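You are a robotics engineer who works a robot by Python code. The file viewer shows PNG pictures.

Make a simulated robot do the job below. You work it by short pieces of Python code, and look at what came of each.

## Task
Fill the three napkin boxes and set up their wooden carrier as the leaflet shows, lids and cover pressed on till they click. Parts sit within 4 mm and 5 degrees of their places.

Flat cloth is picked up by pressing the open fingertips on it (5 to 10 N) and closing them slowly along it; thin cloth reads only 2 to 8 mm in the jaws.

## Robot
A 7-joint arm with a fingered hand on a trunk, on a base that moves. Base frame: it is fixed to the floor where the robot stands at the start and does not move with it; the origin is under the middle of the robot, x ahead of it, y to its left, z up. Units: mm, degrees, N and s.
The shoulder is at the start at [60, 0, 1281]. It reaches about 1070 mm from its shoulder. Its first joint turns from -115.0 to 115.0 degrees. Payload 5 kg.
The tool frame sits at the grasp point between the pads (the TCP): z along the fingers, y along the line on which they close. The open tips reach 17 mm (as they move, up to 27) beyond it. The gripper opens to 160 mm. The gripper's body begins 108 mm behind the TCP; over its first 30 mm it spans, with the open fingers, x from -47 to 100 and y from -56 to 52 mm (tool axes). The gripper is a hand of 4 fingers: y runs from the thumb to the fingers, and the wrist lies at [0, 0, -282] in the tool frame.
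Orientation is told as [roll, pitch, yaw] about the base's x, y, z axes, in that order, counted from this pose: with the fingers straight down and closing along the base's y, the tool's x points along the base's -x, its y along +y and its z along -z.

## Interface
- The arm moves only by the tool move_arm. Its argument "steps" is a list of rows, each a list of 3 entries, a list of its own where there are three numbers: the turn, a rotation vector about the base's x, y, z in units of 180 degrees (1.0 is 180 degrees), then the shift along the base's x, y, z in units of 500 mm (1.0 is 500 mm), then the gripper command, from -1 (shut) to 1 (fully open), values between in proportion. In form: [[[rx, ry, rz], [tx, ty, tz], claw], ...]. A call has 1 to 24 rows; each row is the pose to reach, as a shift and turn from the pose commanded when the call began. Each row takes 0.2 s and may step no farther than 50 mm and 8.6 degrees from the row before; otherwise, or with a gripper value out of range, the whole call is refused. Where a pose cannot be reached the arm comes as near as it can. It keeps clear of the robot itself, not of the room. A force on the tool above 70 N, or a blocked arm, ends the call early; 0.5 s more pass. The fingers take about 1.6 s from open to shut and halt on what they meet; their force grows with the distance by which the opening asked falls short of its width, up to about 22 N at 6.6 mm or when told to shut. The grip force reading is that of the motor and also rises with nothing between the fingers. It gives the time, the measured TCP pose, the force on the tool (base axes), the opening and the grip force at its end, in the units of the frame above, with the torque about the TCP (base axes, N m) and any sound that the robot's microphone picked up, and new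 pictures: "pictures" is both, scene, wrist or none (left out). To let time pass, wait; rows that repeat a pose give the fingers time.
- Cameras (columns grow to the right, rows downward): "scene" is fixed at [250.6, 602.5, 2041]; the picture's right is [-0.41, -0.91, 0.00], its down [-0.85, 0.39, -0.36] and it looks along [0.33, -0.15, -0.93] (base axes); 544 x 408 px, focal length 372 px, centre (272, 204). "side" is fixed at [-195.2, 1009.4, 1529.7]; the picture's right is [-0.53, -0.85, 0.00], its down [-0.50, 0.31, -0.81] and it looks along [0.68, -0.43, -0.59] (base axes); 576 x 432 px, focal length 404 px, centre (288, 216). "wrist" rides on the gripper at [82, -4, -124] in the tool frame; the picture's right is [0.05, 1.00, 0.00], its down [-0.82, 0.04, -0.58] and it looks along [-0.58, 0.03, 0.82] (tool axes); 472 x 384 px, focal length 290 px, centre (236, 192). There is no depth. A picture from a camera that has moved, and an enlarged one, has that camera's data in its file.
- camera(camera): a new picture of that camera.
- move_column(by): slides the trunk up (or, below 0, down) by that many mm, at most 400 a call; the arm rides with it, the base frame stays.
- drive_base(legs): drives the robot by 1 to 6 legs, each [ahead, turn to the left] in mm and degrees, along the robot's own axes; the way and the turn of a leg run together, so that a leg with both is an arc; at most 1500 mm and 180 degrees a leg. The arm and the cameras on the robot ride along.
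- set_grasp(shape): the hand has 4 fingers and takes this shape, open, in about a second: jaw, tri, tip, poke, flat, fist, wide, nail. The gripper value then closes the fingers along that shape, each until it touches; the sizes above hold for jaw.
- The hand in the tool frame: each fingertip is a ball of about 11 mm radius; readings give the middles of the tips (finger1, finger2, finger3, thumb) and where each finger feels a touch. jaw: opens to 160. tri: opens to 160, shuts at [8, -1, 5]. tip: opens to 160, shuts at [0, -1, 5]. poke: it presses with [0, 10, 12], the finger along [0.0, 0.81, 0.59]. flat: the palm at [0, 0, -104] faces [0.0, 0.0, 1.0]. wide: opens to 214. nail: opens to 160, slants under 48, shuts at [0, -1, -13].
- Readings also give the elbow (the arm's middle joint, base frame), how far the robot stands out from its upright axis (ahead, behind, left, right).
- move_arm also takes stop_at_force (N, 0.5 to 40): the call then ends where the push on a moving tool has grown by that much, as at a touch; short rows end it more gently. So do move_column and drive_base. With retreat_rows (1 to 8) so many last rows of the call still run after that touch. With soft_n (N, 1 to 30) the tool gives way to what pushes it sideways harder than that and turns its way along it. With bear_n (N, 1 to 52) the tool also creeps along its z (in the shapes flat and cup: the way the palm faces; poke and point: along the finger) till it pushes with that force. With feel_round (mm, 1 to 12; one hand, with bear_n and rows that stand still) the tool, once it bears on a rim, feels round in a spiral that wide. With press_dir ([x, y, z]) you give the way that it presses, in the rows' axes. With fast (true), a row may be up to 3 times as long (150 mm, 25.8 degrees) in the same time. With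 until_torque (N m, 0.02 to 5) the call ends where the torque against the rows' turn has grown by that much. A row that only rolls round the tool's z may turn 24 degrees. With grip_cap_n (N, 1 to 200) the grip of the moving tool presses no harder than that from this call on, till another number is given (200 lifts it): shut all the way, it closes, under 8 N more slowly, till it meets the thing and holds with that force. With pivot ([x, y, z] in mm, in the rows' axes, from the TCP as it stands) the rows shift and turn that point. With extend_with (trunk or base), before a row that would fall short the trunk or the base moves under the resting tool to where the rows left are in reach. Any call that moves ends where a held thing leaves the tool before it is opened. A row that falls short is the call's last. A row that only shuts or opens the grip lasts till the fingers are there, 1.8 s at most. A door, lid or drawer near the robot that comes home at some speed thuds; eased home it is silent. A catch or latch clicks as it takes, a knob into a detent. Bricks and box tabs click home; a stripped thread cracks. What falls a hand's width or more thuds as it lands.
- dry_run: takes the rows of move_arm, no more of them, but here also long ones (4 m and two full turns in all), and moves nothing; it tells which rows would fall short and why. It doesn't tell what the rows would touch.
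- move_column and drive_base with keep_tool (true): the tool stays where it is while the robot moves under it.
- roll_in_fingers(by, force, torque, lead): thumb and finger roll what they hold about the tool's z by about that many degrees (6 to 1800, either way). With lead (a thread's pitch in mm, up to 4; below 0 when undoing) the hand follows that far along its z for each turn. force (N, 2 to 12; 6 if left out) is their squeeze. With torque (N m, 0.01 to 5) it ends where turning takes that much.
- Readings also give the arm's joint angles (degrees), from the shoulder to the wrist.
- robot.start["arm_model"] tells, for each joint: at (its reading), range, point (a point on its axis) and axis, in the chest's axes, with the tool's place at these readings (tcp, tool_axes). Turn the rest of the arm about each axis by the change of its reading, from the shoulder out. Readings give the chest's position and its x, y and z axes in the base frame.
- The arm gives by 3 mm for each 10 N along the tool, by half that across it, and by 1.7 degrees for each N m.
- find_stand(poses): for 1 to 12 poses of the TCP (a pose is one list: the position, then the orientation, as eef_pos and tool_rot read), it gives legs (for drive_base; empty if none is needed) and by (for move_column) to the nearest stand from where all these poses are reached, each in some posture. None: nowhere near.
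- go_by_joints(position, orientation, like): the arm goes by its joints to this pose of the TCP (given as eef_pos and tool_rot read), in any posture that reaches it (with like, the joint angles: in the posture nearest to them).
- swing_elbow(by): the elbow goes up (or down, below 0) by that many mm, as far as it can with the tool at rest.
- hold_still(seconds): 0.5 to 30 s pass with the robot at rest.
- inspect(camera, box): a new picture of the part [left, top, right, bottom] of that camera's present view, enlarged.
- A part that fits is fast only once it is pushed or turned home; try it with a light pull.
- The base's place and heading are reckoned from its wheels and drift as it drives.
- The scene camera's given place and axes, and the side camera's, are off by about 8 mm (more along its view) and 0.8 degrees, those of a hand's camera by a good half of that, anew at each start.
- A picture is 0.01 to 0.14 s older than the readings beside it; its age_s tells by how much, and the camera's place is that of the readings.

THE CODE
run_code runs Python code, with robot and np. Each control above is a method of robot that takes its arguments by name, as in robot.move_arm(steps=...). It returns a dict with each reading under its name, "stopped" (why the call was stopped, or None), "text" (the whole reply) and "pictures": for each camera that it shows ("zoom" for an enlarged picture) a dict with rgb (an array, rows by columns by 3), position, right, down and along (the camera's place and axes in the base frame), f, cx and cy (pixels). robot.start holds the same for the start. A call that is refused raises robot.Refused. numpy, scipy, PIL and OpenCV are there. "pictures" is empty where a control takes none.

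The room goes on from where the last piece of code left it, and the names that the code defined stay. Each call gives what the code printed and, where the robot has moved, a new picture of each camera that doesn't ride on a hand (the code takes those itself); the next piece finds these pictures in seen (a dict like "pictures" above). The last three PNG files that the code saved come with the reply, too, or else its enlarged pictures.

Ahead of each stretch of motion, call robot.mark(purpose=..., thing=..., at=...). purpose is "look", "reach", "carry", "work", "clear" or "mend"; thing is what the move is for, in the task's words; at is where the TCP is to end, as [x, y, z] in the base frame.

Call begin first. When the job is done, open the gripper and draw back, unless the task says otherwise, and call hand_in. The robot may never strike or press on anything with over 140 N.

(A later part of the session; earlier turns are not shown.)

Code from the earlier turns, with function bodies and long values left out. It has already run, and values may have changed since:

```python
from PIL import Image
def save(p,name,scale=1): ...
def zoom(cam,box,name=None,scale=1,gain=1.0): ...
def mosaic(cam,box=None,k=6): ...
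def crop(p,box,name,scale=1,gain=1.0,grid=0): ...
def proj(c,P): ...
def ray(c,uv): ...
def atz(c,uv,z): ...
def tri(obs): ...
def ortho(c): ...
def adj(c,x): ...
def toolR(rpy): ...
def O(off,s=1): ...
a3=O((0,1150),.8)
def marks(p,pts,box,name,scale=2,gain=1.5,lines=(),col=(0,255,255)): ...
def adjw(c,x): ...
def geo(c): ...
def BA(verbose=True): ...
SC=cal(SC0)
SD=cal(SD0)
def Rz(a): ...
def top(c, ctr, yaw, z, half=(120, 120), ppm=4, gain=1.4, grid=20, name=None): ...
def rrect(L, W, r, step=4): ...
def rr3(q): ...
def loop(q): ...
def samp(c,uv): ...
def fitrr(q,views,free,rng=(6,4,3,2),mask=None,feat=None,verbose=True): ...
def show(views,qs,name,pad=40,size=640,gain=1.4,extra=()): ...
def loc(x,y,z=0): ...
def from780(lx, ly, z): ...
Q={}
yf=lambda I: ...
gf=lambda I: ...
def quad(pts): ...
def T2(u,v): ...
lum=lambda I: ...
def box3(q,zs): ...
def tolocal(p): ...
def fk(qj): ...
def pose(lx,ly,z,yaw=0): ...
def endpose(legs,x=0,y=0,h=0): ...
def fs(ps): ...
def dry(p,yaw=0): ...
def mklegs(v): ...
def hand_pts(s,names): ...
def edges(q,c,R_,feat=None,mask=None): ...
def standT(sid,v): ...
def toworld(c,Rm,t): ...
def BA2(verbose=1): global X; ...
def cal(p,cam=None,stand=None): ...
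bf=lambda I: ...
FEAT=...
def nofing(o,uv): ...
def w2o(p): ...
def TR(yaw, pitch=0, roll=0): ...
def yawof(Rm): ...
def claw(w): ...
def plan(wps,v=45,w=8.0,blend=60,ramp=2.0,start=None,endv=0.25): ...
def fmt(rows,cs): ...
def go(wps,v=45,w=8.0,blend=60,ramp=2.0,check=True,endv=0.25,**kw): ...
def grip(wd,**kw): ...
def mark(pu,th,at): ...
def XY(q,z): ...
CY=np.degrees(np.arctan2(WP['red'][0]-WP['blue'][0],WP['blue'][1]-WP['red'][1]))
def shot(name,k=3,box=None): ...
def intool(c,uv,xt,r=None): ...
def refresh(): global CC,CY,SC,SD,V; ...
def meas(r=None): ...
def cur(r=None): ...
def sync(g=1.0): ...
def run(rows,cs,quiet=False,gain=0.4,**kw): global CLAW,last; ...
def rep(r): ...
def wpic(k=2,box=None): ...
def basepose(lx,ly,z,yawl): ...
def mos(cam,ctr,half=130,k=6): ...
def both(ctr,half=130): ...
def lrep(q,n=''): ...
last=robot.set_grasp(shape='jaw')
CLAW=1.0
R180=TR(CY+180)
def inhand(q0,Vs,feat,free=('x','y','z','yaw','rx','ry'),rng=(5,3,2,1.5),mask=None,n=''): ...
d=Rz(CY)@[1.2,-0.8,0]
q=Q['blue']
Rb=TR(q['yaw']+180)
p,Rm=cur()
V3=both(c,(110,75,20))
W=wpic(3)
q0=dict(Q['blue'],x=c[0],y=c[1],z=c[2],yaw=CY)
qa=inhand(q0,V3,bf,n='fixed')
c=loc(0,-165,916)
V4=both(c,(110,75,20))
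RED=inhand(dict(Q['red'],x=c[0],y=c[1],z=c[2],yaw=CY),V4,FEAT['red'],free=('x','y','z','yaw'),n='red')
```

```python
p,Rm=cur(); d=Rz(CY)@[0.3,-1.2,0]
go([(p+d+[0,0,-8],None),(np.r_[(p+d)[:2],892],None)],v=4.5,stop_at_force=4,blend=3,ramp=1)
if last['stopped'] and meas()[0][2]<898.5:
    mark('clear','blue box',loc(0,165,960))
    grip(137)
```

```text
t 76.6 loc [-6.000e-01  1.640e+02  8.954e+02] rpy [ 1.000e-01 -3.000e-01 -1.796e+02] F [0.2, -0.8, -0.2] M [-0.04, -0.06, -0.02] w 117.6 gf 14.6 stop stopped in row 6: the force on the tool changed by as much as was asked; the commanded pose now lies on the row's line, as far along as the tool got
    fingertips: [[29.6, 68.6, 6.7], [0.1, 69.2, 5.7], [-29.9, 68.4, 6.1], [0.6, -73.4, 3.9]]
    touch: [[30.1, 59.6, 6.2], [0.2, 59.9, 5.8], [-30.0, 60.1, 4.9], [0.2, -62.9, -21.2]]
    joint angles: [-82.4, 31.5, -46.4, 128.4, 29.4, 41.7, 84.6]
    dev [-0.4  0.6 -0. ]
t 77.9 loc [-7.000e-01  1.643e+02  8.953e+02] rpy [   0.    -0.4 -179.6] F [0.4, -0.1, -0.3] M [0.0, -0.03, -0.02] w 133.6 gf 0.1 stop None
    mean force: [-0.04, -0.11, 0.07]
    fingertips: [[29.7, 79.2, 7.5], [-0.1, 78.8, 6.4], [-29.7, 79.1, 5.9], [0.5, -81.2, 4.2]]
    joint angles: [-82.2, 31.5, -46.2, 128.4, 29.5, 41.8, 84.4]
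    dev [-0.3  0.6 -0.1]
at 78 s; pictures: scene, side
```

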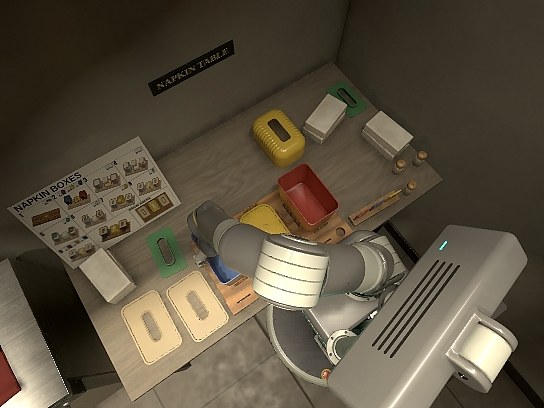

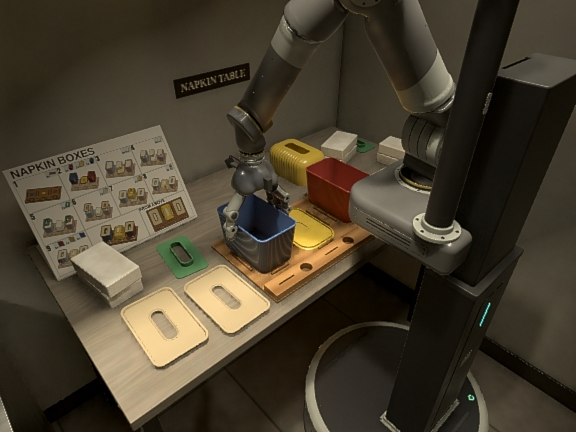

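```python
print('leaflet top',tolocal(tri([(SC,a3(35,80)),(SD,np.array([7.,143.])/2.541*6+[0,690])])[0]))
q=Q['pA']; Ra=TR(q['yaw']+180); p,Rm=cur()
mark('reach','napkin pack',XY(q,857))
go([(np.r_[p[:2],965],None),(XY(q,940),Ra,106),(XY(q,895),None)],v=45,blend=[22,40],ramp=2.5)
WR5=shot('s5',3); W=cal(WR5)
qb=inhand(q,[W],lum,free=('x','y','yaw'),n='wrist',rng=(4,3,2)); lrep(q,'prior')
marks(W,[],[0,0,1416,1152],'b.png',0.7,1.3,[loop(q),loop(Q['lid2']),loop(Q['lid1'])]);
c=loc(0,165,916); V4=both(c,(110,75,20))
BLUE=inhand(dict(Q['blue'],x=c[0],y=c[1],z=c[2],yaw=CY),V4,bf,free=('x','y','z','yaw'),n='blue')
show(V4,[BLUE],'a.png',size=500,gain=1.3);
```

```text
leaflet top [ 412.25260868  613.38968125 1043.45620908]
t 81.1 loc [157.9 516.1 895.6] rpy [ 3.0e-01  1.0e-01 -1.7e+02] F [-0.6, 0.5, -0.6] M [0.02, 0.0, 0.0] w 104.9 gf 0.1 stop None
    fingertips: [[30.1, 64.0, 5.0], [0.0, 63.3, 6.0], [-30.3, 62.8, 5.9], [0.2, -64.4, 4.0]]
    joint angles: [-61.8, 78.3, -38.1, 26.8, 8.2, 96.4, 95.8]
    dev [-0.   0.7  0.6]
{'rx': 0.0, 'ry': 0.0, 'x': 668.3, 'y': 990.3, 'z': 857.4, 'yaw': 20.1, 'L': 158.9, 'W': 89.1, 'r': 3.0} med 0.14 in 0.9
wrist local [159.3 517.6 857.4] yaw 10.34 tilt 0 0
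prior local [157.9 515.4 857.4] yaw 10.27 tilt 0 0
{'rx': 0.0, 'ry': 0.0, 'x': 572.1, 'y': 614.9, 'z': 915.6, 'yaw': 10.0, 'L': 199.7, 'W': 125.8, 'r': 20.6} med 0.12 in 0.89
blue local [8.000e-01 1.639e+02 9.156e+02] yaw 0.23 tilt 0 0
at 81 s; pictures: scene, side, b.png, a.png
```

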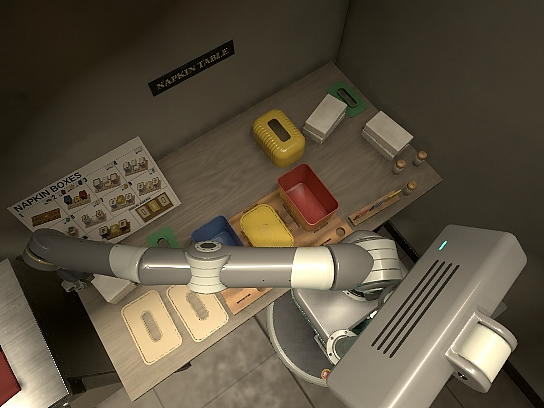

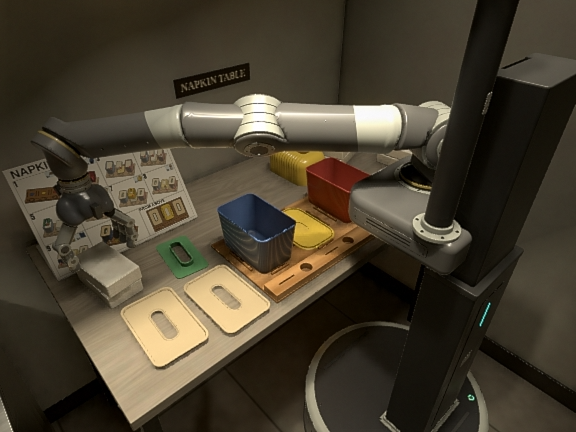

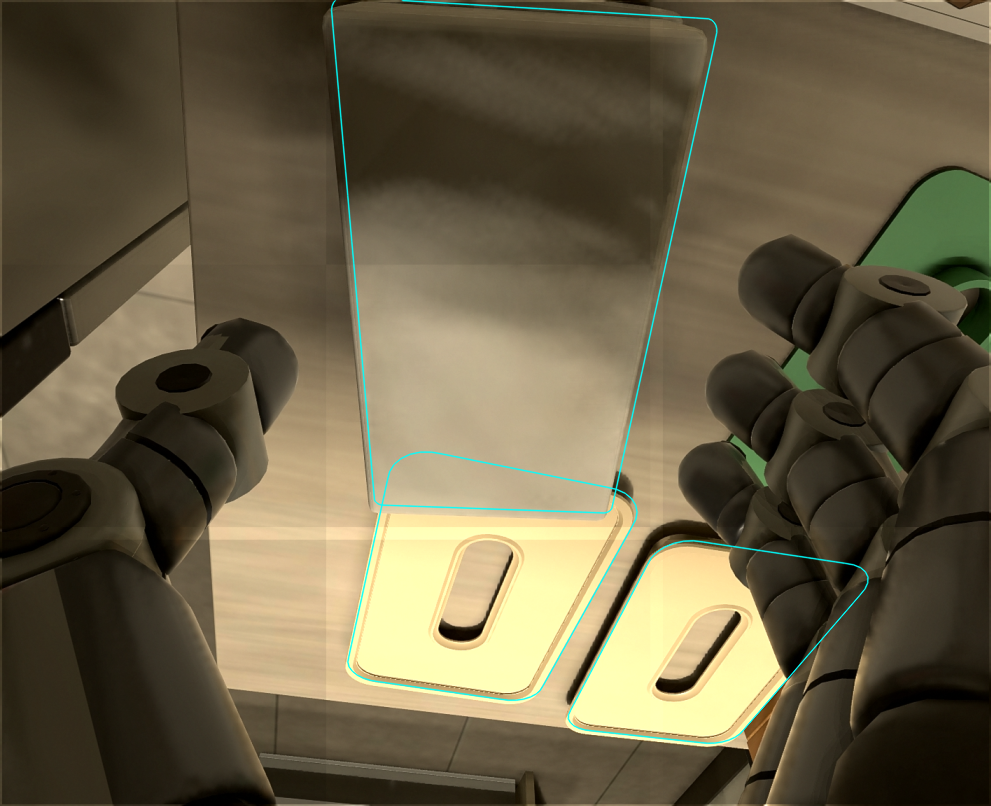

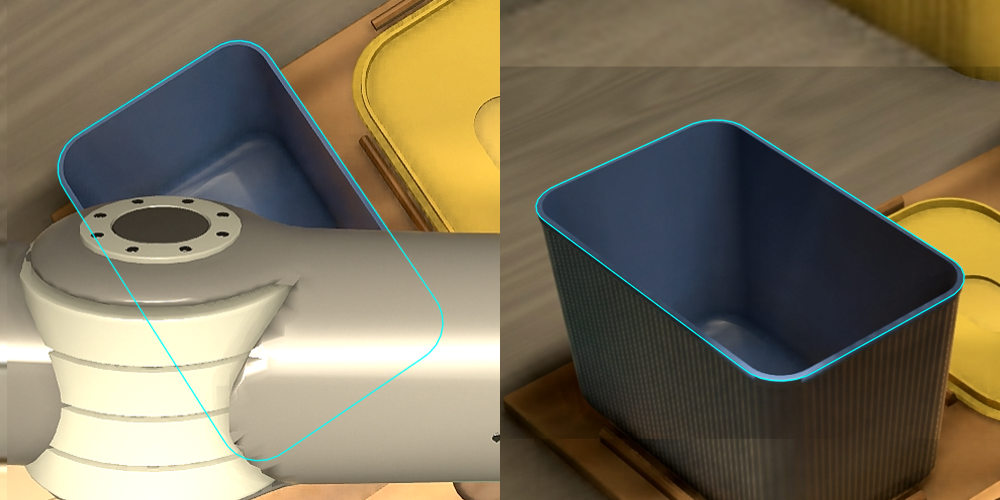

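```python
PK=dict(L=159.0,W=89.2,r=3)
qb=inhand(dict(qb,**PK),[W],None,free=('x','y','z','yaw'),n='wrist',rng=(4,3,2))
marks(W,[],[0,0,1416,1152],'b.png',0.7,1.6,[loop(qb)]);
```

```text
{'rx': 0.0, 'ry': 0.0, 'x': 664.3, 'y': 988.9, 'z': 858.9, 'yaw': 20.0, 'L': 159.0, 'W': 89.2, 'r': 3.0} med 0.1 in 0.96
wrist local [155.1 516.9 858.9] yaw 10.25 tilt 0 0
at 81 s; pictures: b.png
```

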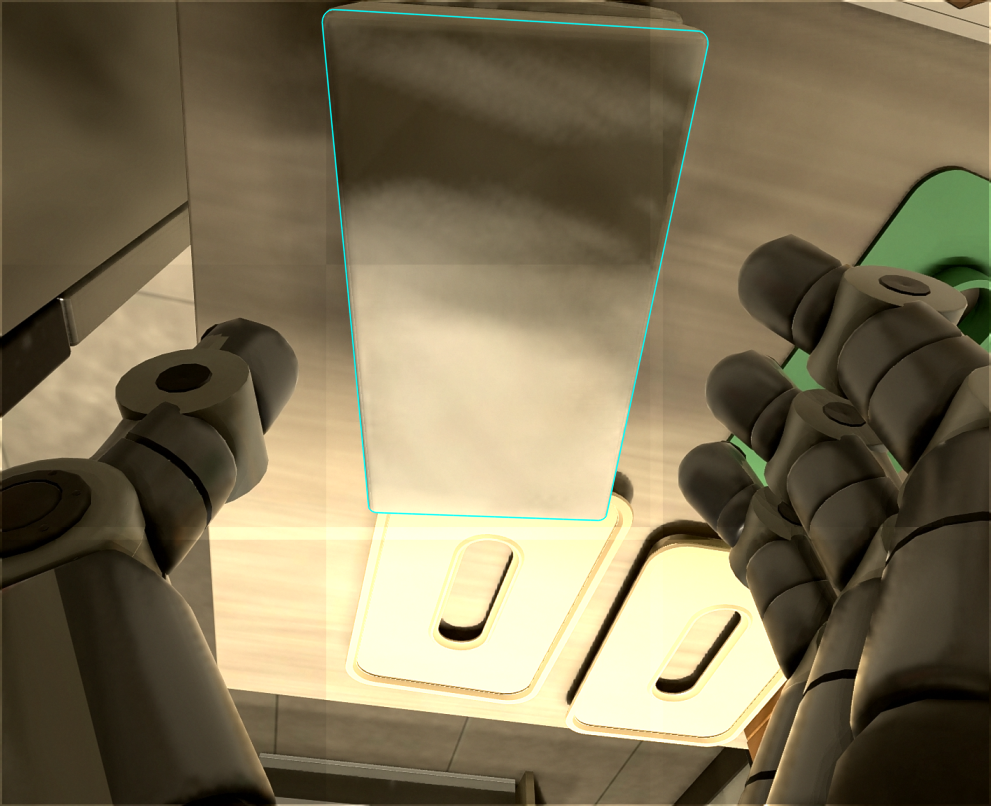

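```python
go([(XY(qb,857),TR(qb['yaw']+180))],v=22)
run(np.zeros((2,6)),[-1]*2,grip_cap_n=10)
mark('carry','napkin pack',XY(BLUE,935))
p,Rm=cur(); RB=TR(BLUE['yaw']+180)
go([(p+[0,0,60],None),(loc(60,300,978),None),(XY(BLUE,978),RB),(XY(BLUE,948),None)],v=45,blend=[40,80,18],ramp=2.5)
def packheld(n=''):
    W=wpic(3); p,Rm=meas()
    q=inhand(dict(PK,x=p[0],y=p[1],z=p[2]+2,yaw=yawof(Rm)),[W],None,n=n+' pack',rng=(4,3,2))
    return W,q
W,qp=packheld()
qx=inhand(BLUE,[W],bf,free=('x','y','yaw'),n='box',rng=(4,3,2)); lrep(BLUE,'prior')
marks(W,[],[0,0,1416,1152],'b.png',0.7,1.4,[loop(qp),loop(qx)]);
```

```text
t 82.4 loc [155.9 516.4 857.2] rpy [ 2.0e-01  1.0e-01 -1.7e+02] F [0.3, -0.3, 0.1] M [0.02, -0.01, 0.04] w 104.9 gf 0.1 stop None
    fingertips: [[30.1, 64.0, 5.0], [0.0, 63.3, 6.0], [-30.3, 62.8, 5.9], [0.2, -64.4, 4.0]]
    joint angles: [-62.1, 80.6, -37.0, 27.8, 9.9, 92.1, 97.6]
    dev [ 0.8 -0.5  0.2]
t 84.1 loc [155.8 516.4 857.3] rpy [ 3.0e-01  1.0e-01 -1.7e+02] F [1.2, 0.8, -0.8] M [-0.01, 0.0, 0.02] w 85.7 gf 10.2 stop None
    mean force: [0.12, 0.01, 0.01]
    fingertips: [[30.8, 51.3, 7.2], [0.3, 51.2, 6.9], [-30.0, 50.0, 6.9], [0.3, -57.2, 4.5]]
    touch: [[30.0, 42.4, 7.2], [-0.2, 42.0, 7.3], [-29.9, 42.0, 6.3], [-0.3, -48.0, 4.5]]
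    joint angles: [-62.1, 80.6, -37.0, 27.8, 9.8, 92.1, 97.6]
    dev [ 0.4 -0.3  0.2]
t 87.3 loc [9.000e-01 1.640e+02 9.472e+02] rpy [ 1.000e-01  2.000e-01 -1.794e+02] F [-0.9, 0.3, -0.1] M [0.02, 0.0, -0.01] w 85.6 gf 10.4 stop None
    fingertips: [[30.8, 51.3, 7.2], [0.3, 51.2, 6.9], [-30.3, 50.2, 6.1], [0.3, -57.2, 4.5]]
    touch: [[30.3, 42.5, 7.1], [-0.2, 41.9, 7.4], [-30.3, 42.3, 6.7], [0.2, -47.7, 4.0]]
    joint angles: [-87.7, 24.6, -52.2, 127.8, 17.9, 47.1, 91.2]
    dev [ 0.1  0.  -0.8]
{'rx': -0.0, 'ry': -0.7, 'L': 159.0, 'W': 89.2, 'r': 3.0, 'x': 571.9, 'y': 617.3, 'z': 949.2, 'yaw': -170.5} med 0.11 in 0.96
 pack local [  1.  166.3 949.2] yaw -0.24 tilt -0.0 -0.7
{'rx': 0.0, 'ry': 0.0, 'x': 568.6, 'y': 613.9, 'z': 915.6, 'yaw': 10.0, 'L': 199.7, 'W': 125.8, 'r': 20.6} med 0.13 in 0.9
box local [ -2.8 163.6 915.6] yaw 0.26 tilt 0 0
prior local [8.000e-01 1.639e+02 9.156e+02] yaw 0.23 tilt 0 0
at 87 s; pictures: scene, side, b.png
```

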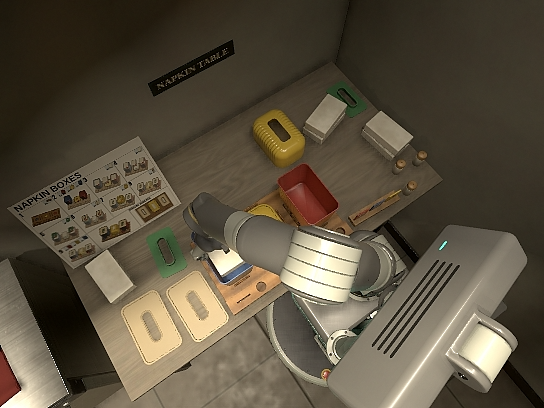

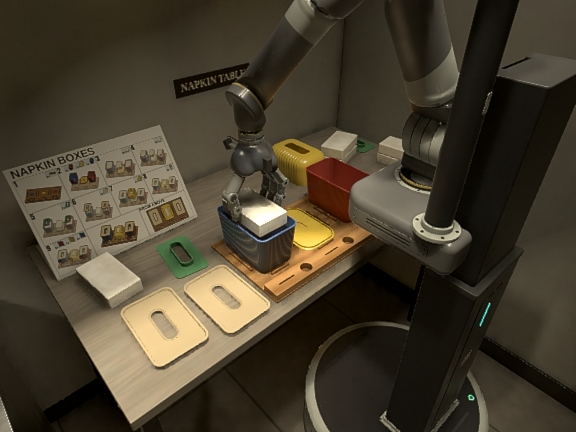

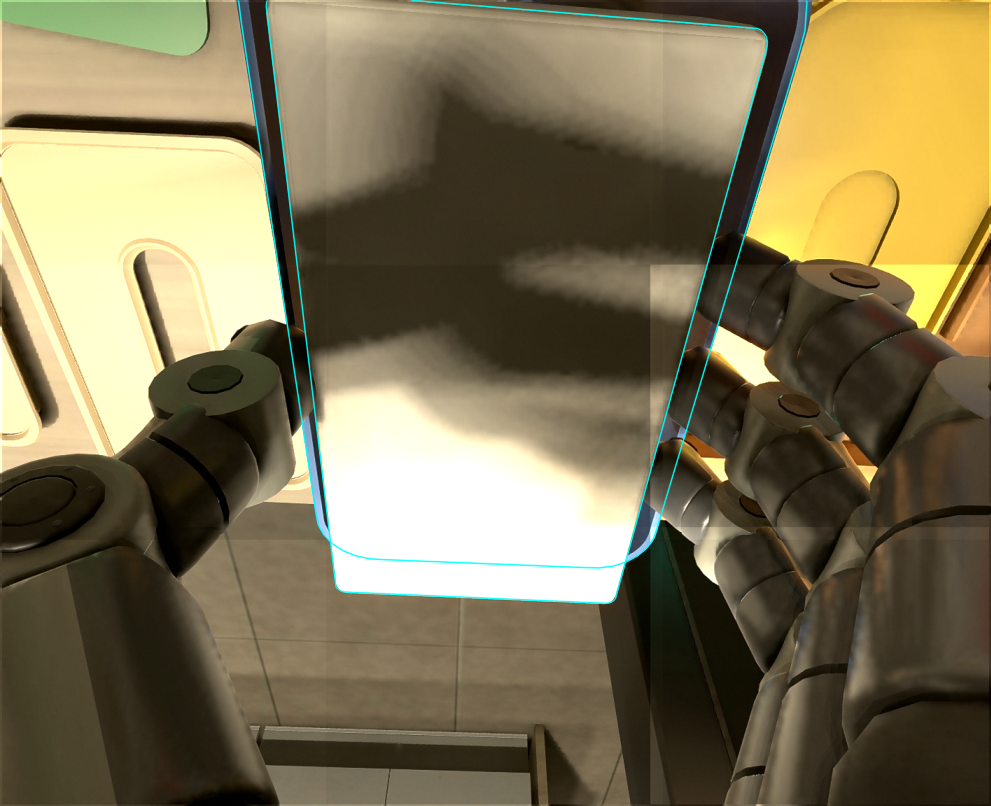

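```python
V4=both(XY(BLUE,935),(110,75,25))
qf=inhand(dict(qp,x=qp['x']+2),V4,lum,free=('x','y','z','yaw'),n='fixed pack',rng=(3,2,1.5))
show(V4,[qf],'a.png',size=600,gain=1.1);
```

```text
{'rx': -0.0, 'ry': -0.7, 'L': 159.0, 'W': 89.2, 'r': 3.0, 'x': 574.5, 'y': 617.8, 'z': 947.5, 'yaw': -170.8} med 0.26 in 0.87
fixed pack local [  3.6 166.4 947.5] yaw -0.6 tilt -0.0 -0.7
at 87 s; pictures: a.png
```

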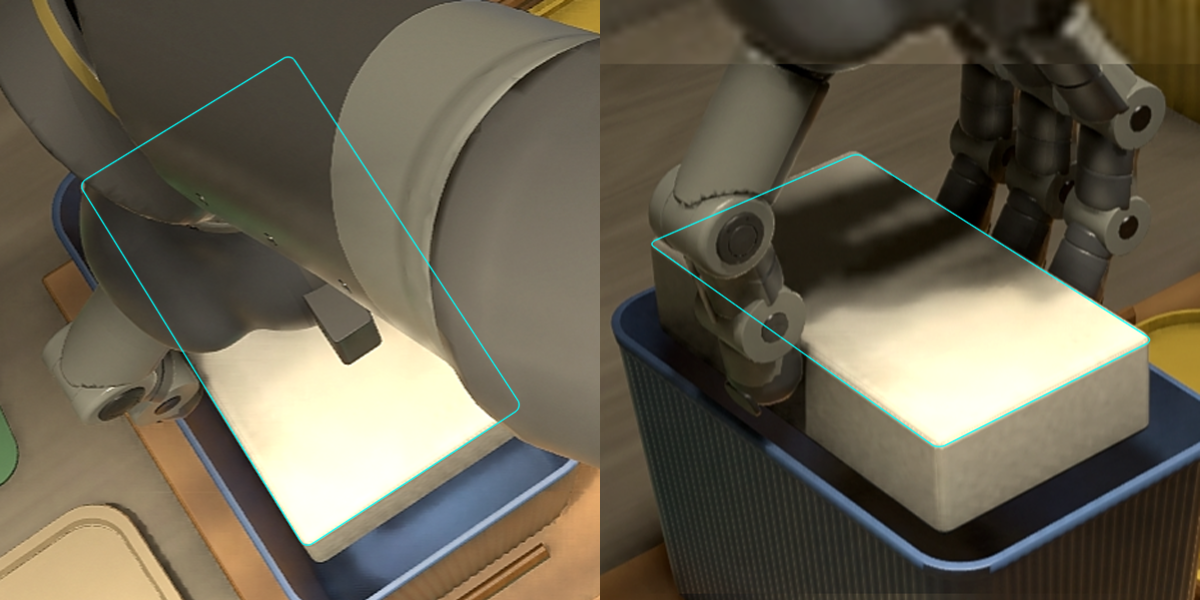

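```python
p,Rm=cur(); d=Rz(CY)@[-2.8,-1.0,0]
go([(np.r_[(p+d)[:2],935.3],Rz(0.5)@Rm)],v=6,stop_at_force=3,ramp=1)
grip(104)
W=wpic(3)
qp=inhand(dict(PK,x=BLUE['x'],y=BLUE['y'],z=834,yaw=CY),[W],lum,free=('x','y','z','yaw'),n='pack',rng=(6,4,3,2))
qx=inhand(BLUE,[W],bf,free=('x','y','z','yaw'),n='box',rng=(4,3,2))
marks(W,[],[0,0,1416,1152],'b.png',0.7,1.4,[loop(qp),loop(qx)]);
```

```text
t 88.6 loc [ -1.2 163.1 936.3] rpy [ 1.000e-01  2.000e-01 -1.792e+02] F [0.2, -0.9, -1.7] M [-0.02, 0.0, 0.01] w 85.6 gf 9.9 stop None
    fingertips: [[30.8, 51.3, 7.2], [0.3, 51.2, 6.9], [-30.3, 50.2, 6.1], [0.3, -57.2, 4.5]]
    touch: [[30.7, 41.5, 7.4], [0.4, 41.6, 6.9], [-29.5, 41.7, 5.7], [-0.4, -47.4, 4.0]]
    joint angles: [-86.4, 25.8, -50.5, 128.5, 20.2, 45.2, 90.2]
    dev [0.8 0.2 1. ]
t 89.9 loc [ -1.2 163.1 936.1] rpy [ 1.00e-01  1.00e-01 -1.79e+02] F [0.0, 0.3, 1.0] M [0.01, -0.03, 0.01] w 100.5 gf 0.0 stop None
    mean force: [-0.21, 0.01, -0.07]
    fingertips: [[30.3, 61.9, 7.0], [-0.3, 62.0, 7.2], [-29.4, 62.1, 5.8], [0.8, -65.0, 4.2]]
    joint angles: [-86.4, 25.8, -50.4, 128.5, 20.2, 45.2, 90.0]
    heard: thud
    dev [0.5 0.1 0.4]
{'rx': 0.0, 'ry': 0.0, 'L': 159.0, 'W': 89.2, 'r': 3.0, 'x': 568.3, 'y': 617.7, 'z': 832.5, 'yaw': 10.5} med 0.1 in 0.92
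pack local [ -2.5 167.4 832.5] yaw 0.7 tilt 0 0
{'rx': 0.0, 'ry': 0.0, 'x': 570.2, 'y': 614.5, 'z': 915.1, 'yaw': 10.0, 'L': 199.7, 'W': 125.8, 'r': 20.6} med 0.09 in 0.93
box local [ -1.1 163.9 915.1] yaw 0.28 tilt 0 0
at 90 s; pictures: scene, side, b.png
```

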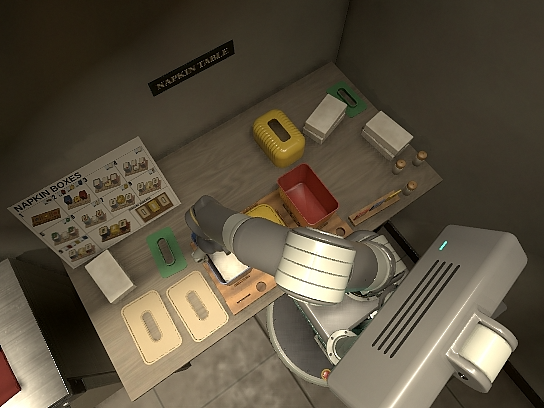

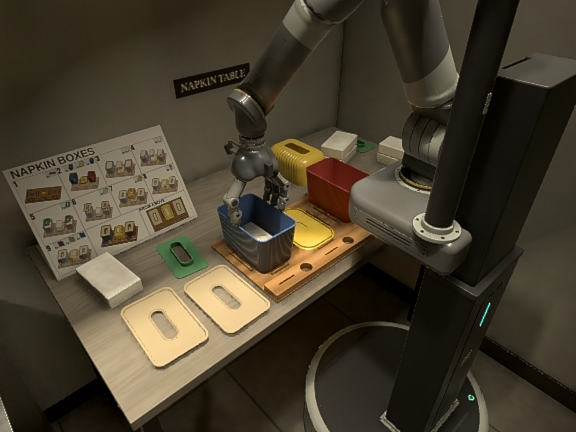

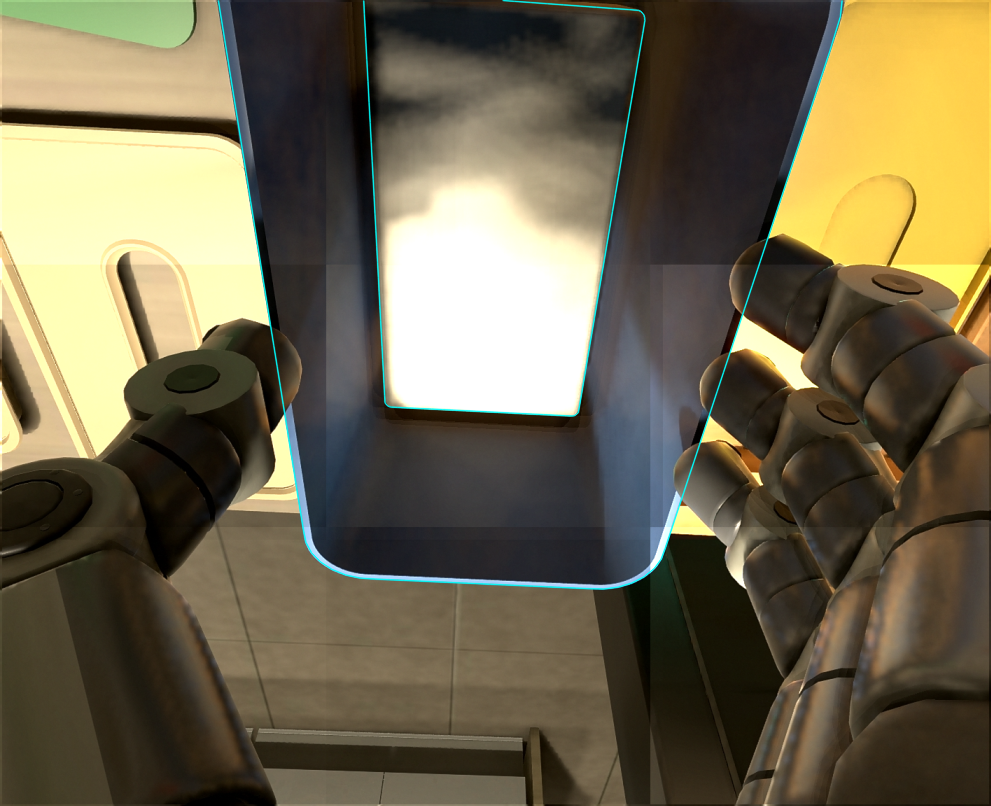

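```python
W=wpic(6,[100,0,420,300]); V4=both(XY(BLUE,880),(110,75,45))
qx=inhand(qx,[W],bf,free=('x','y','z','yaw'),n='box',rng=(3,2))
for zz in (832.5,834):
    q1=inhand(dict(qp,z=zz),[W],lum,free=('x','y','yaw'),n='pack',rng=(3,2))
qx2=inhand(BLUE,V4,bf,free=('x','y','z','yaw'),n='box fixed',rng=(3,2))
show(V4,[dict(qp,x=qp['x']+1.9),qx2],'a.png',size=700,gain=1.3)
marks(W,[],[800,0,2300,1800],'b.png',0.55,1.0,[loop(qp),loop(qx)]);
```

```text
{'rx': 0.0, 'ry': 0.0, 'x': 570.7, 'y': 614.7, 'z': 915.4, 'yaw': 10.1, 'L': 199.7, 'W': 125.8, 'r': 20.6} med 0.09 in 1.0
box local [-6.000e-01  1.640e+02  9.154e+02] yaw 0.29 tilt 0 0
{'rx': 0.0, 'ry': 0.0, 'L': 159.0, 'W': 89.2, 'r': 3.0, 'x': 568.3, 'y': 617.7, 'z': 832.5, 'yaw': 10.5} med 0.08 in 0.91
pack local [ -2.4 167.4 832.5] yaw 0.75 tilt 0 0
{'rx': 0.0, 'ry': 0.0, 'L': 159.0, 'W': 89.2, 'r': 3.0, 'x': 569.3, 'y': 617.9, 'z': 834.0, 'yaw': 10.5} med 0.24 in 0.91
pack local [ -1.4 167.4 834. ] yaw 0.71 tilt 0 0
{'rx': 0.0, 'ry': 0.0, 'x': 572.8, 'y': 614.5, 'z': 915.0, 'yaw': 9.9, 'L': 199.7, 'W': 125.8, 'r': 20.6} med 0.14 in 0.76
box fixed local [  1.4 163.5 915. ] yaw 0.15 tilt 0 0
at 90 s; pictures: a.png, b.png
```

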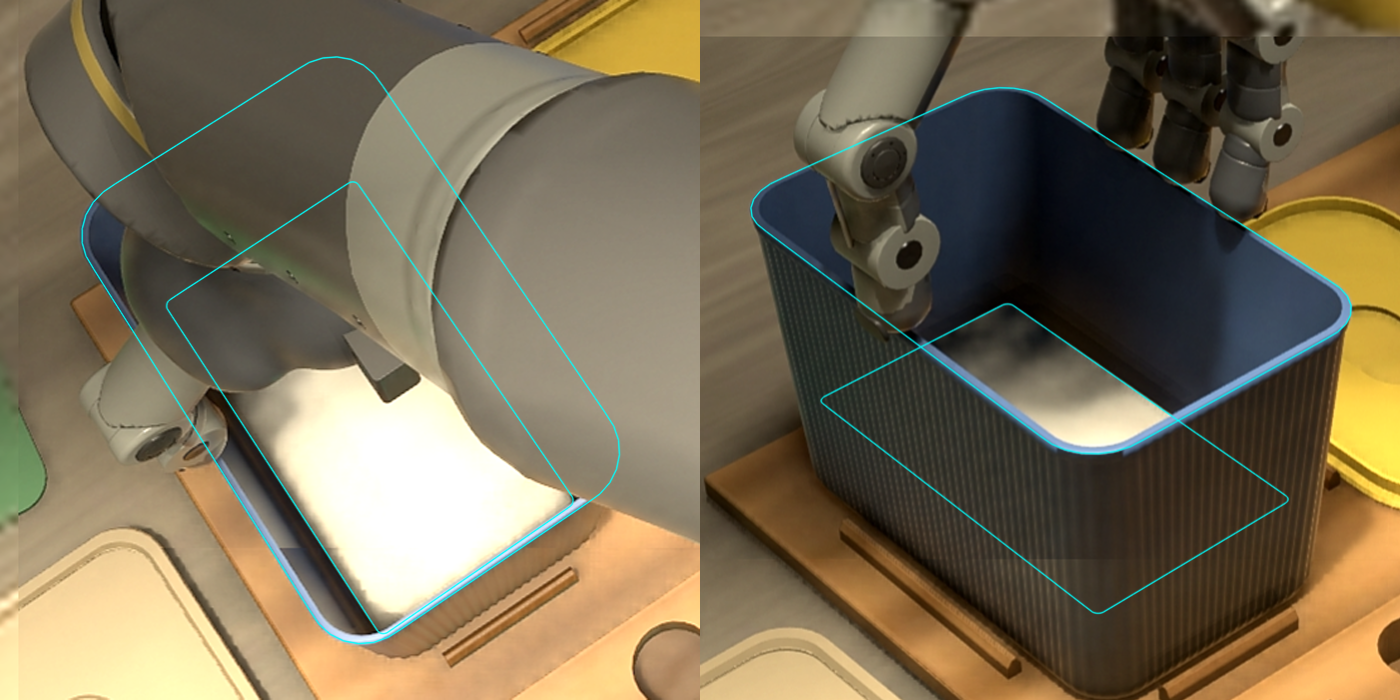

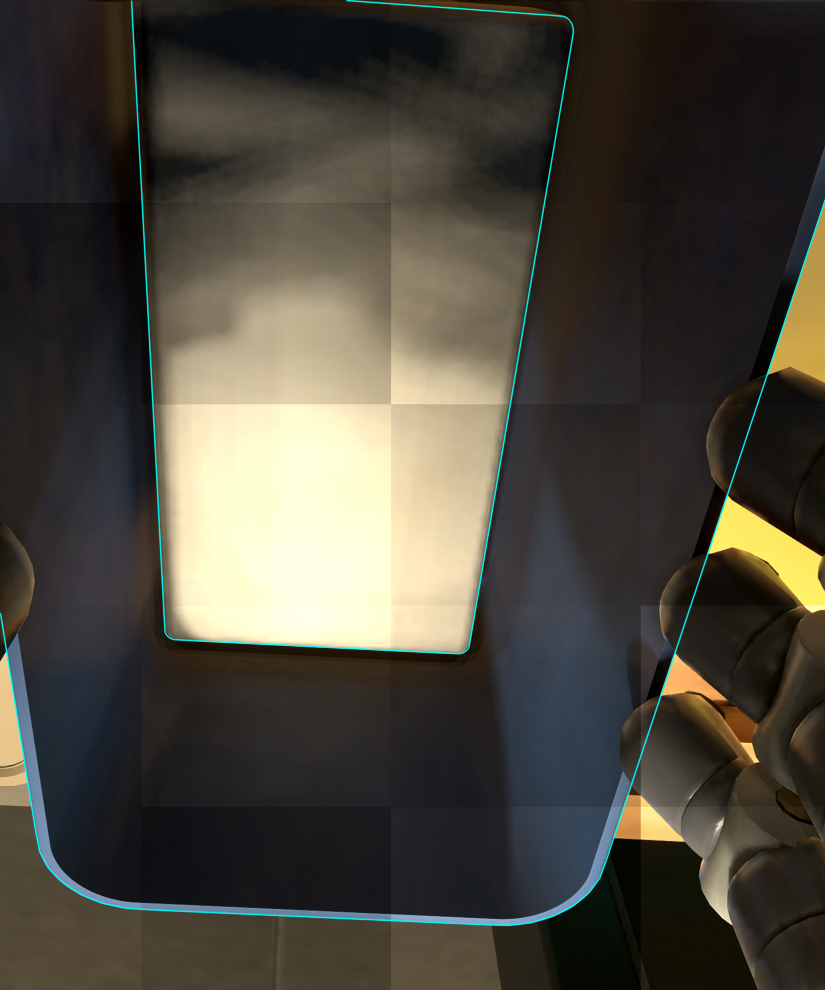

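```python
p,Rm=cur(); t=loc(0,222,0)
mark('work','napkin pack',t+[0,0,850])
go([((p+np.r_[t[:2],p[2]])/2+[0,0,5],None),(t+[0,0,937],None),(t+[0,0,858],None)],v=30,blend=[10,15])
go([(t+[0,0,845],None)],v=3,stop_at_force=4,ramp=0.5)
def packinbox(BOX,feat,z,q0=None,k=3,name='b.png'):
    W=wpic(k)
    qp=inhand(q0 or dict(PK,x=BOX['x'],y=BOX['y'],z=z,yaw=CY),[W],lum,free=('x','y','z','yaw'),n='pack',rng=(5,3,2))
    qx=inhand(BOX,[W],feat,free=('x','y','z','yaw'),n='box',rng=(4,3,2))
    print('pack - box',(tolocal(XY(qp,0))-tolocal(XY(qx,0))).round(1))
    marks(W,[],[0,0,472*k,384*k],name,2.1/k,1.4,[loop(qp),loop(qx)]); return qp,qx
qp2,qx2=packinbox(BLUE,bf,833,qp)
```

```text
t 91.8 loc [  1.5 223.9 855.6] rpy [ 1.00e-01  1.00e-01 -1.79e+02] F [0.5, 0.2, 0.5] M [0.0, 0.0, -0.01] w 100.2 gf 0.1 stop None
    fingertips: [[30.3, 61.9, 7.0], [-0.3, 62.0, 7.2], [-29.4, 62.1, 5.8], [0.8, -65.0, 4.2]]
    joint angles: [-81.0, 39.0, -39.3, 121.5, 33.7, 40.3, 88.3]
    dev [ 1.5  1.9 -2.4]
t 93.0 loc [-2.000e-01  2.209e+02  8.537e+02] rpy [   0.2    0.2 -179. ] F [-0.7, -0.9, 1.2] M [-0.13, 0.0, 0.0] w 103.6 gf 0.0 stop stopped in row 3: the force on the tool changed by as much as was asked; the commanded pose now lies on the row's line, as far along as the tool got
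    fingertips: [[30.3, 61.9, 7.0], [-0.4, 62.2, 6.6], [-29.4, 62.1, 5.8], [0.1, -63.7, 4.4]]
    touch: [[26.3, 65.7, 18.7], [-1.6, 65.6, 18.1], -, -]
    joint angles: [-80.8, 39.5, -38.9, 121.5, 34.2, 39.8, 88.2]
    dev [-0.7 -1.6  0.1]
{'rx': 0.0, 'ry': 0.0, 'L': 159.0, 'W': 89.2, 'r': 3.0, 'x': 568.5, 'y': 620.9, 'z': 834.4, 'yaw': 8.6} med 0.65 in 0.57
pack local [ -1.7 170.5 834.4] yaw -1.19 tilt 0 0
{'rx': 0.0, 'ry': 0.0, 'x': 291.2, 'y': 558.5, 'z': 763.2, 'yaw': 10.3, 'L': 199.7, 'W': 125.8, 'r': 20.6} med 0.55 in 0.56
box local [-285.6  156.   763.2] yaw 0.54 tilt 0 0
pack - box [283.8  14.4   0. ]
at 93 s; pictures: scene, side, b.png
```

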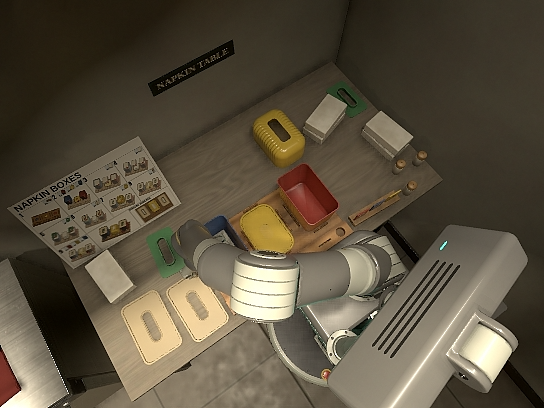

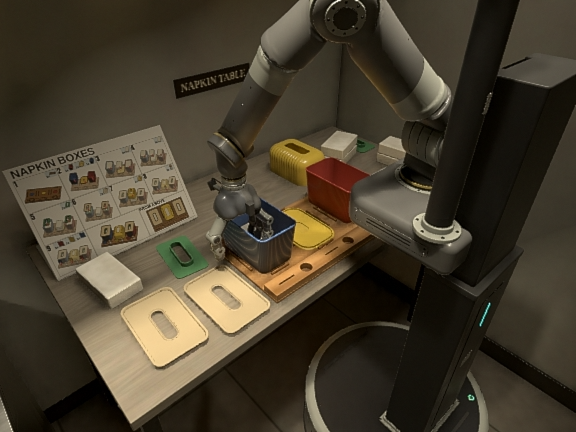

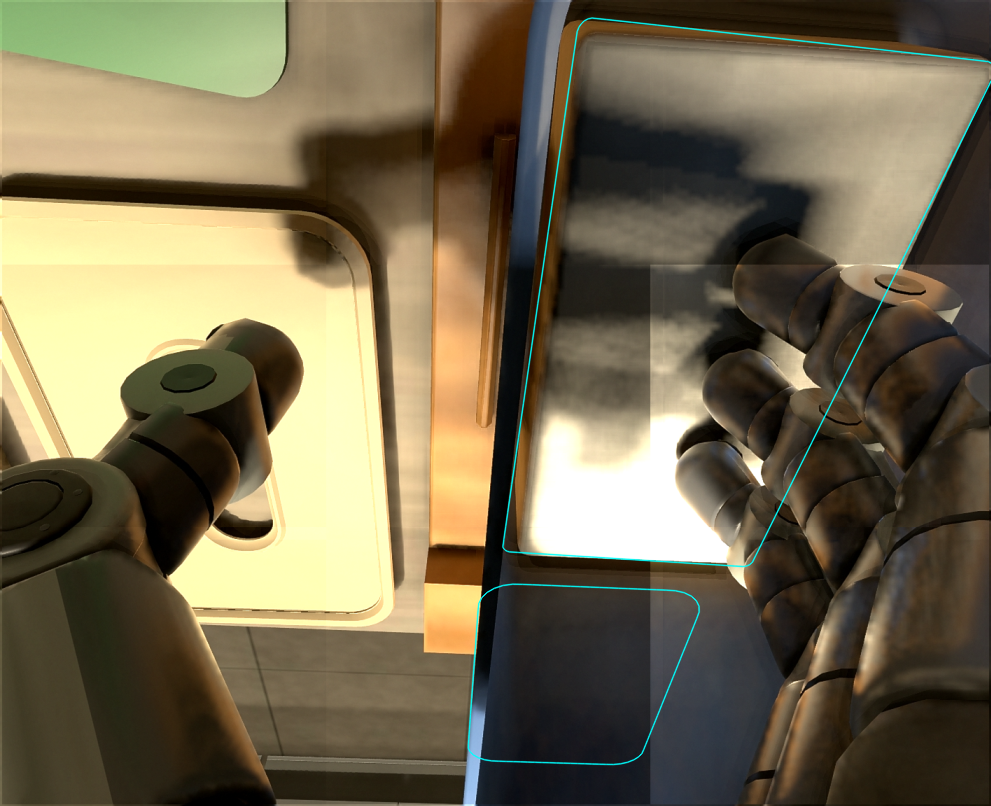

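```python
Wa=wpic(3)
rows=np.zeros((5,6)); dd=Rz(CY)@[1.0,-4.0,0]
rows[:,:3]=np.outer([0,.3,.6,.9,1],dd); rows[:,2]=-1.0
run(rows,[CLAW]*5)
Wb=wpic(3)
a=top(Wa,loc(0,165),CY,833.5,(100,100),3.5,1.3,10); b=top(Wb,loc(0,165),CY,833.5,(100,100),3.5,1.3,10)
Image.fromarray(np.hstack([a,b])).save('a.png')
V4=[mos('side',XY(BLUE,915),(110,75,20))]
qx2=inhand(BLUE,V4,bf,free=('x','y','yaw'),n='box fixed',rng=(3,2))
```

```text
t 94.2 loc [1.000e-01 2.181e+02 8.529e+02] rpy [ 1.000e-01  2.000e-01 -1.789e+02] F [0.2, -0.4, 1.4] M [-0.03, -0.04, -0.03] w 103.4 gf 0.1 stop None
    fingertips: [[30.3, 63.6, 7.2], [0.2, 63.6, 5.7], [-29.4, 62.1, 5.8], [0.1, -63.7, 4.4]]
    touch: [[27.5, 65.7, 19.3], -, -, -]
    joint angles: [-80.4, 39.2, -38.8, 121.9, 34.4, 39.4, 87.7]
    dev [-1.1  0.2  0.3]
{'rx': 0.0, 'ry': 0.0, 'x': 570.4, 'y': 613.8, 'z': 915.6, 'yaw': 10.0, 'L': 199.7, 'W': 125.8, 'r': 20.6} med 0.06 in 0.73
box fixed local [ -1.  163.1 915.6] yaw 0.21 tilt 0 0
at 94 s; pictures: scene, side, a.png
```

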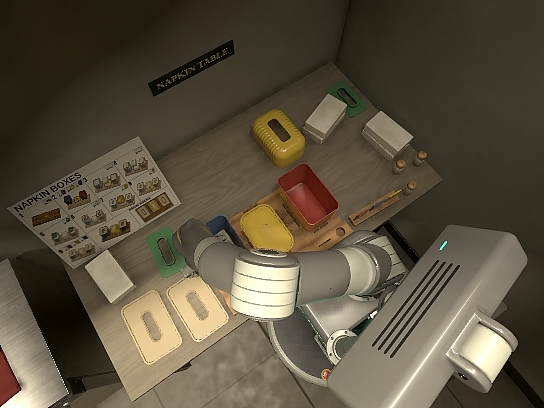

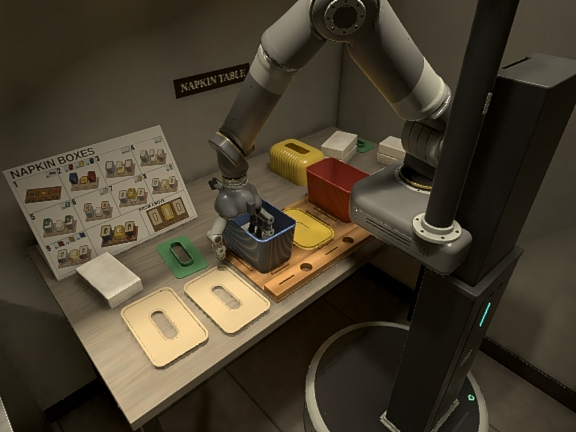

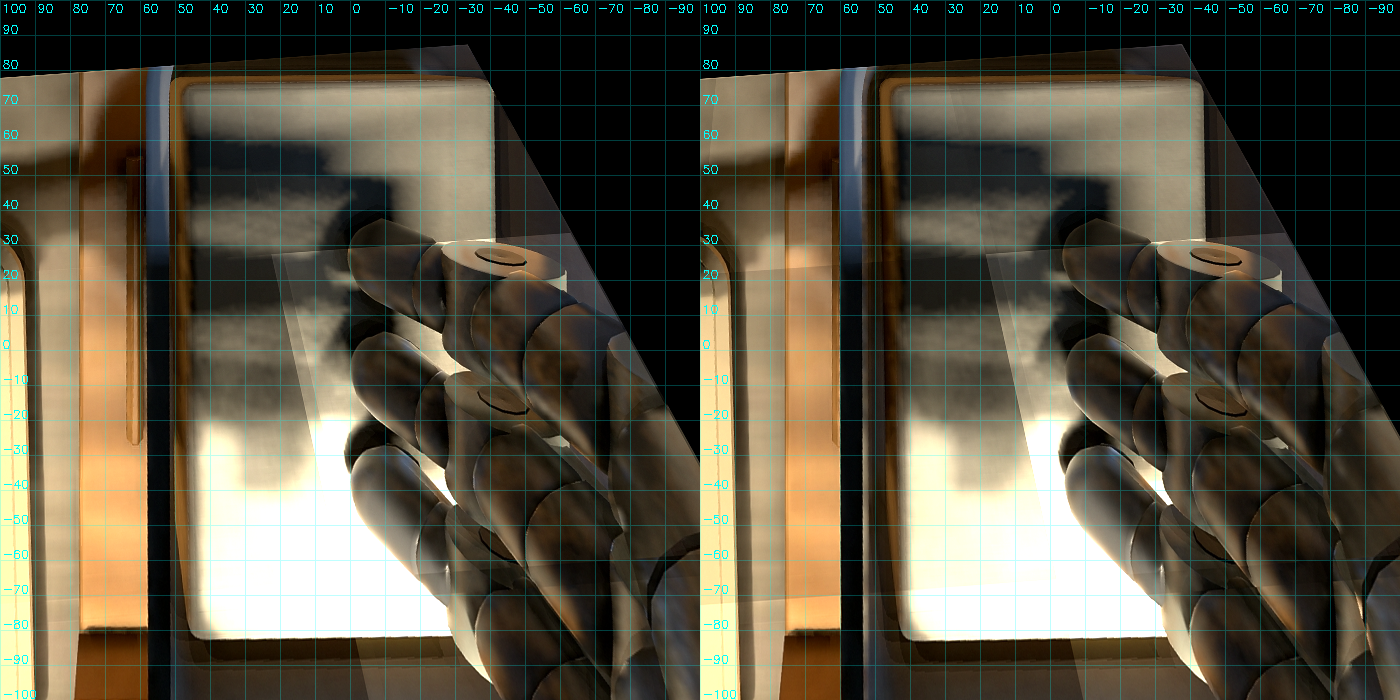

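```python
p,Rm=cur()
mark('clear','napkin pack',loc(10,165,960))
go([(np.r_[p[:2],950],None),(loc(15,165,965),None)],v=40,blend=15)
qp2,qx2=packinbox(BLUE,bf,833,dict(qp,y=qp['y']-2.5))
```

```text
t 95.9 loc [ 15.9 164.5 965.5] rpy [ 1.00e-01 -0.00e+00 -1.79e+02] F [0.4, 0.4, 0.3] M [-0.03, -0.01, 0.05] w 103.8 gf 0.0 stop None
    fingertips: [[30.3, 63.6, 7.2], [0.1, 61.8, 7.0], [-29.4, 62.1, 5.8], [0.5, -64.8, 3.5]]
    joint angles: [-86.9, 23.7, -53.0, 125.3, 14.6, 50.4, 90.8]
    dev [ 0.9 -0.5  0.5]
{'rx': 0.0, 'ry': 0.0, 'L': 159.0, 'W': 89.2, 'r': 3.0, 'x': 570.4, 'y': 615.9, 'z': 832.8, 'yaw': 10.7} med 0.05 in 1.0
pack local [-7.000e-01  1.653e+02  8.328e+02] yaw 0.94 tilt 0 0
{'rx': 0.0, 'ry': 0.0, 'x': 572.2, 'y': 614.8, 'z': 915.8, 'yaw': 10.0, 'L': 199.7, 'W': 125.8, 'r': 20.6} med 0.11 in 0.95
box local [9.000e-01 1.638e+02 9.158e+02] yaw 0.25 tilt 0 0
pack - box [-1.6  1.5  0. ]
at 96 s; pictures: scene, side, b.png
```

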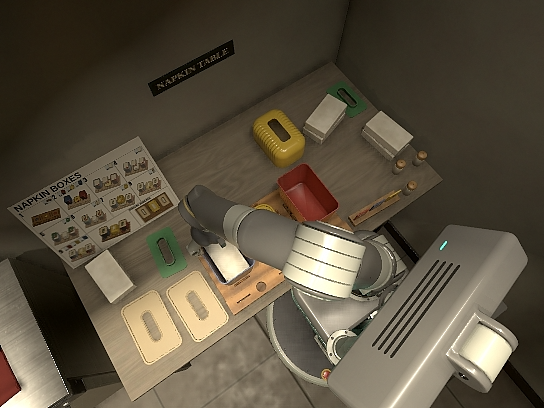

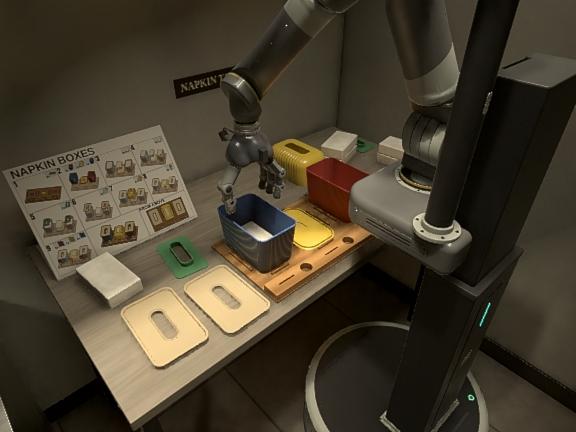

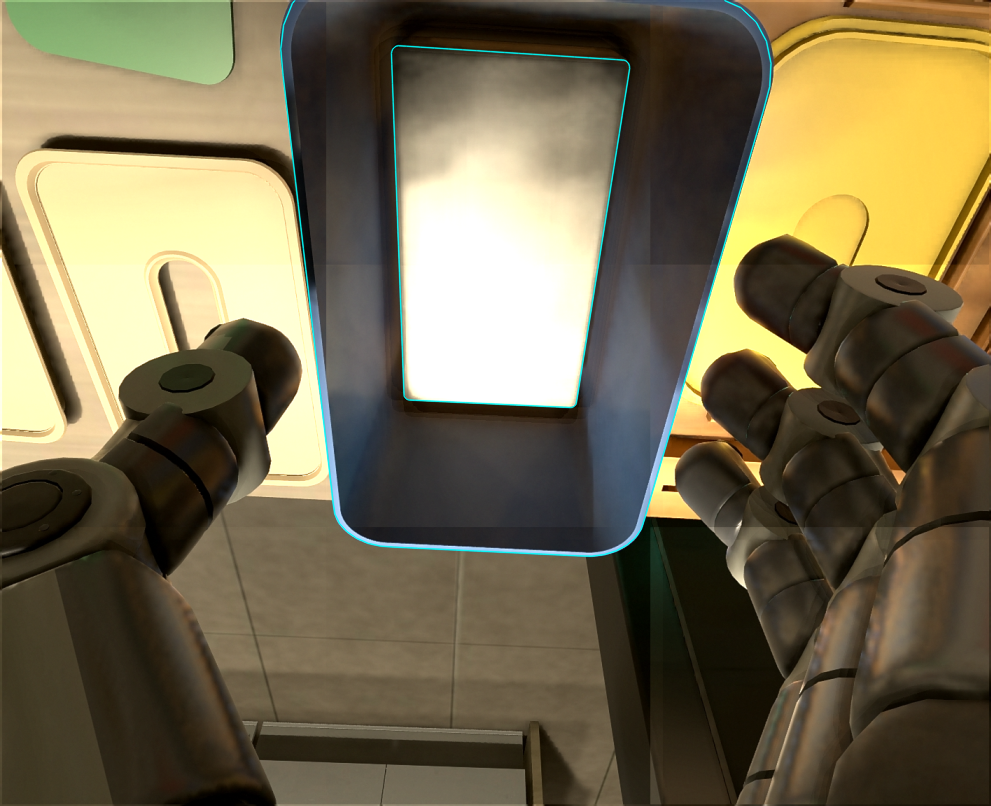

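```python
q=Q['pB']; p,Rm=cur()
mark('reach','napkin pack',XY(q,857))
go([(XY(q,955),TR(q['yaw']),106),(XY(q,895),None)],v=48,blend=[45],ramp=2.5)
def packat(q,ztop,name='b.png'):
    W=wpic(3)
    qb=inhand(dict(q,**PK,z=ztop),[W],None,free=('x','y','z','yaw'),n='wrist',rng=(5,4,3,2)); lrep(q,'prior')
    marks(W,[],[0,0,1416,1152],name,0.6,1.6,[loop(qb)]); return qb
qb=packat(q,859)
```

```text
t 99.8 loc [ 240.4 -438.7  894.8] rpy [  0.   -0.2 110.1] F [-0.1, 0.0, 0.4] M [-0.03, 0.01, -0.04] w 105.5 gf 0.0 stop None
    fingertips: [[30.3, 63.6, 7.2], [0.3, 62.9, 6.4], [-30.4, 62.7, 5.7], [0.5, -64.8, 3.5]]
    joint angles: [-0.6, 60.8, -52.7, 81.8, 30.5, 74.5, 77.3]
    dev [-0.1 -1.5 -0.2]
{'rx': 0.0, 'ry': 0.0, 'x': 910.8, 'y': 63.8, 'z': 858.9, 'yaw': 119.8, 'L': 159.0, 'W': 89.2, 'r': 3.0} med 0.11 in 0.95
wrist local [ 241.1 -436.6  858.9] yaw -70.0 tilt 0 0
prior local [ 240.5 -437.2  857.1] yaw -70.07 tilt 0 0
at 100 s; pictures: scene, side, b.png
```

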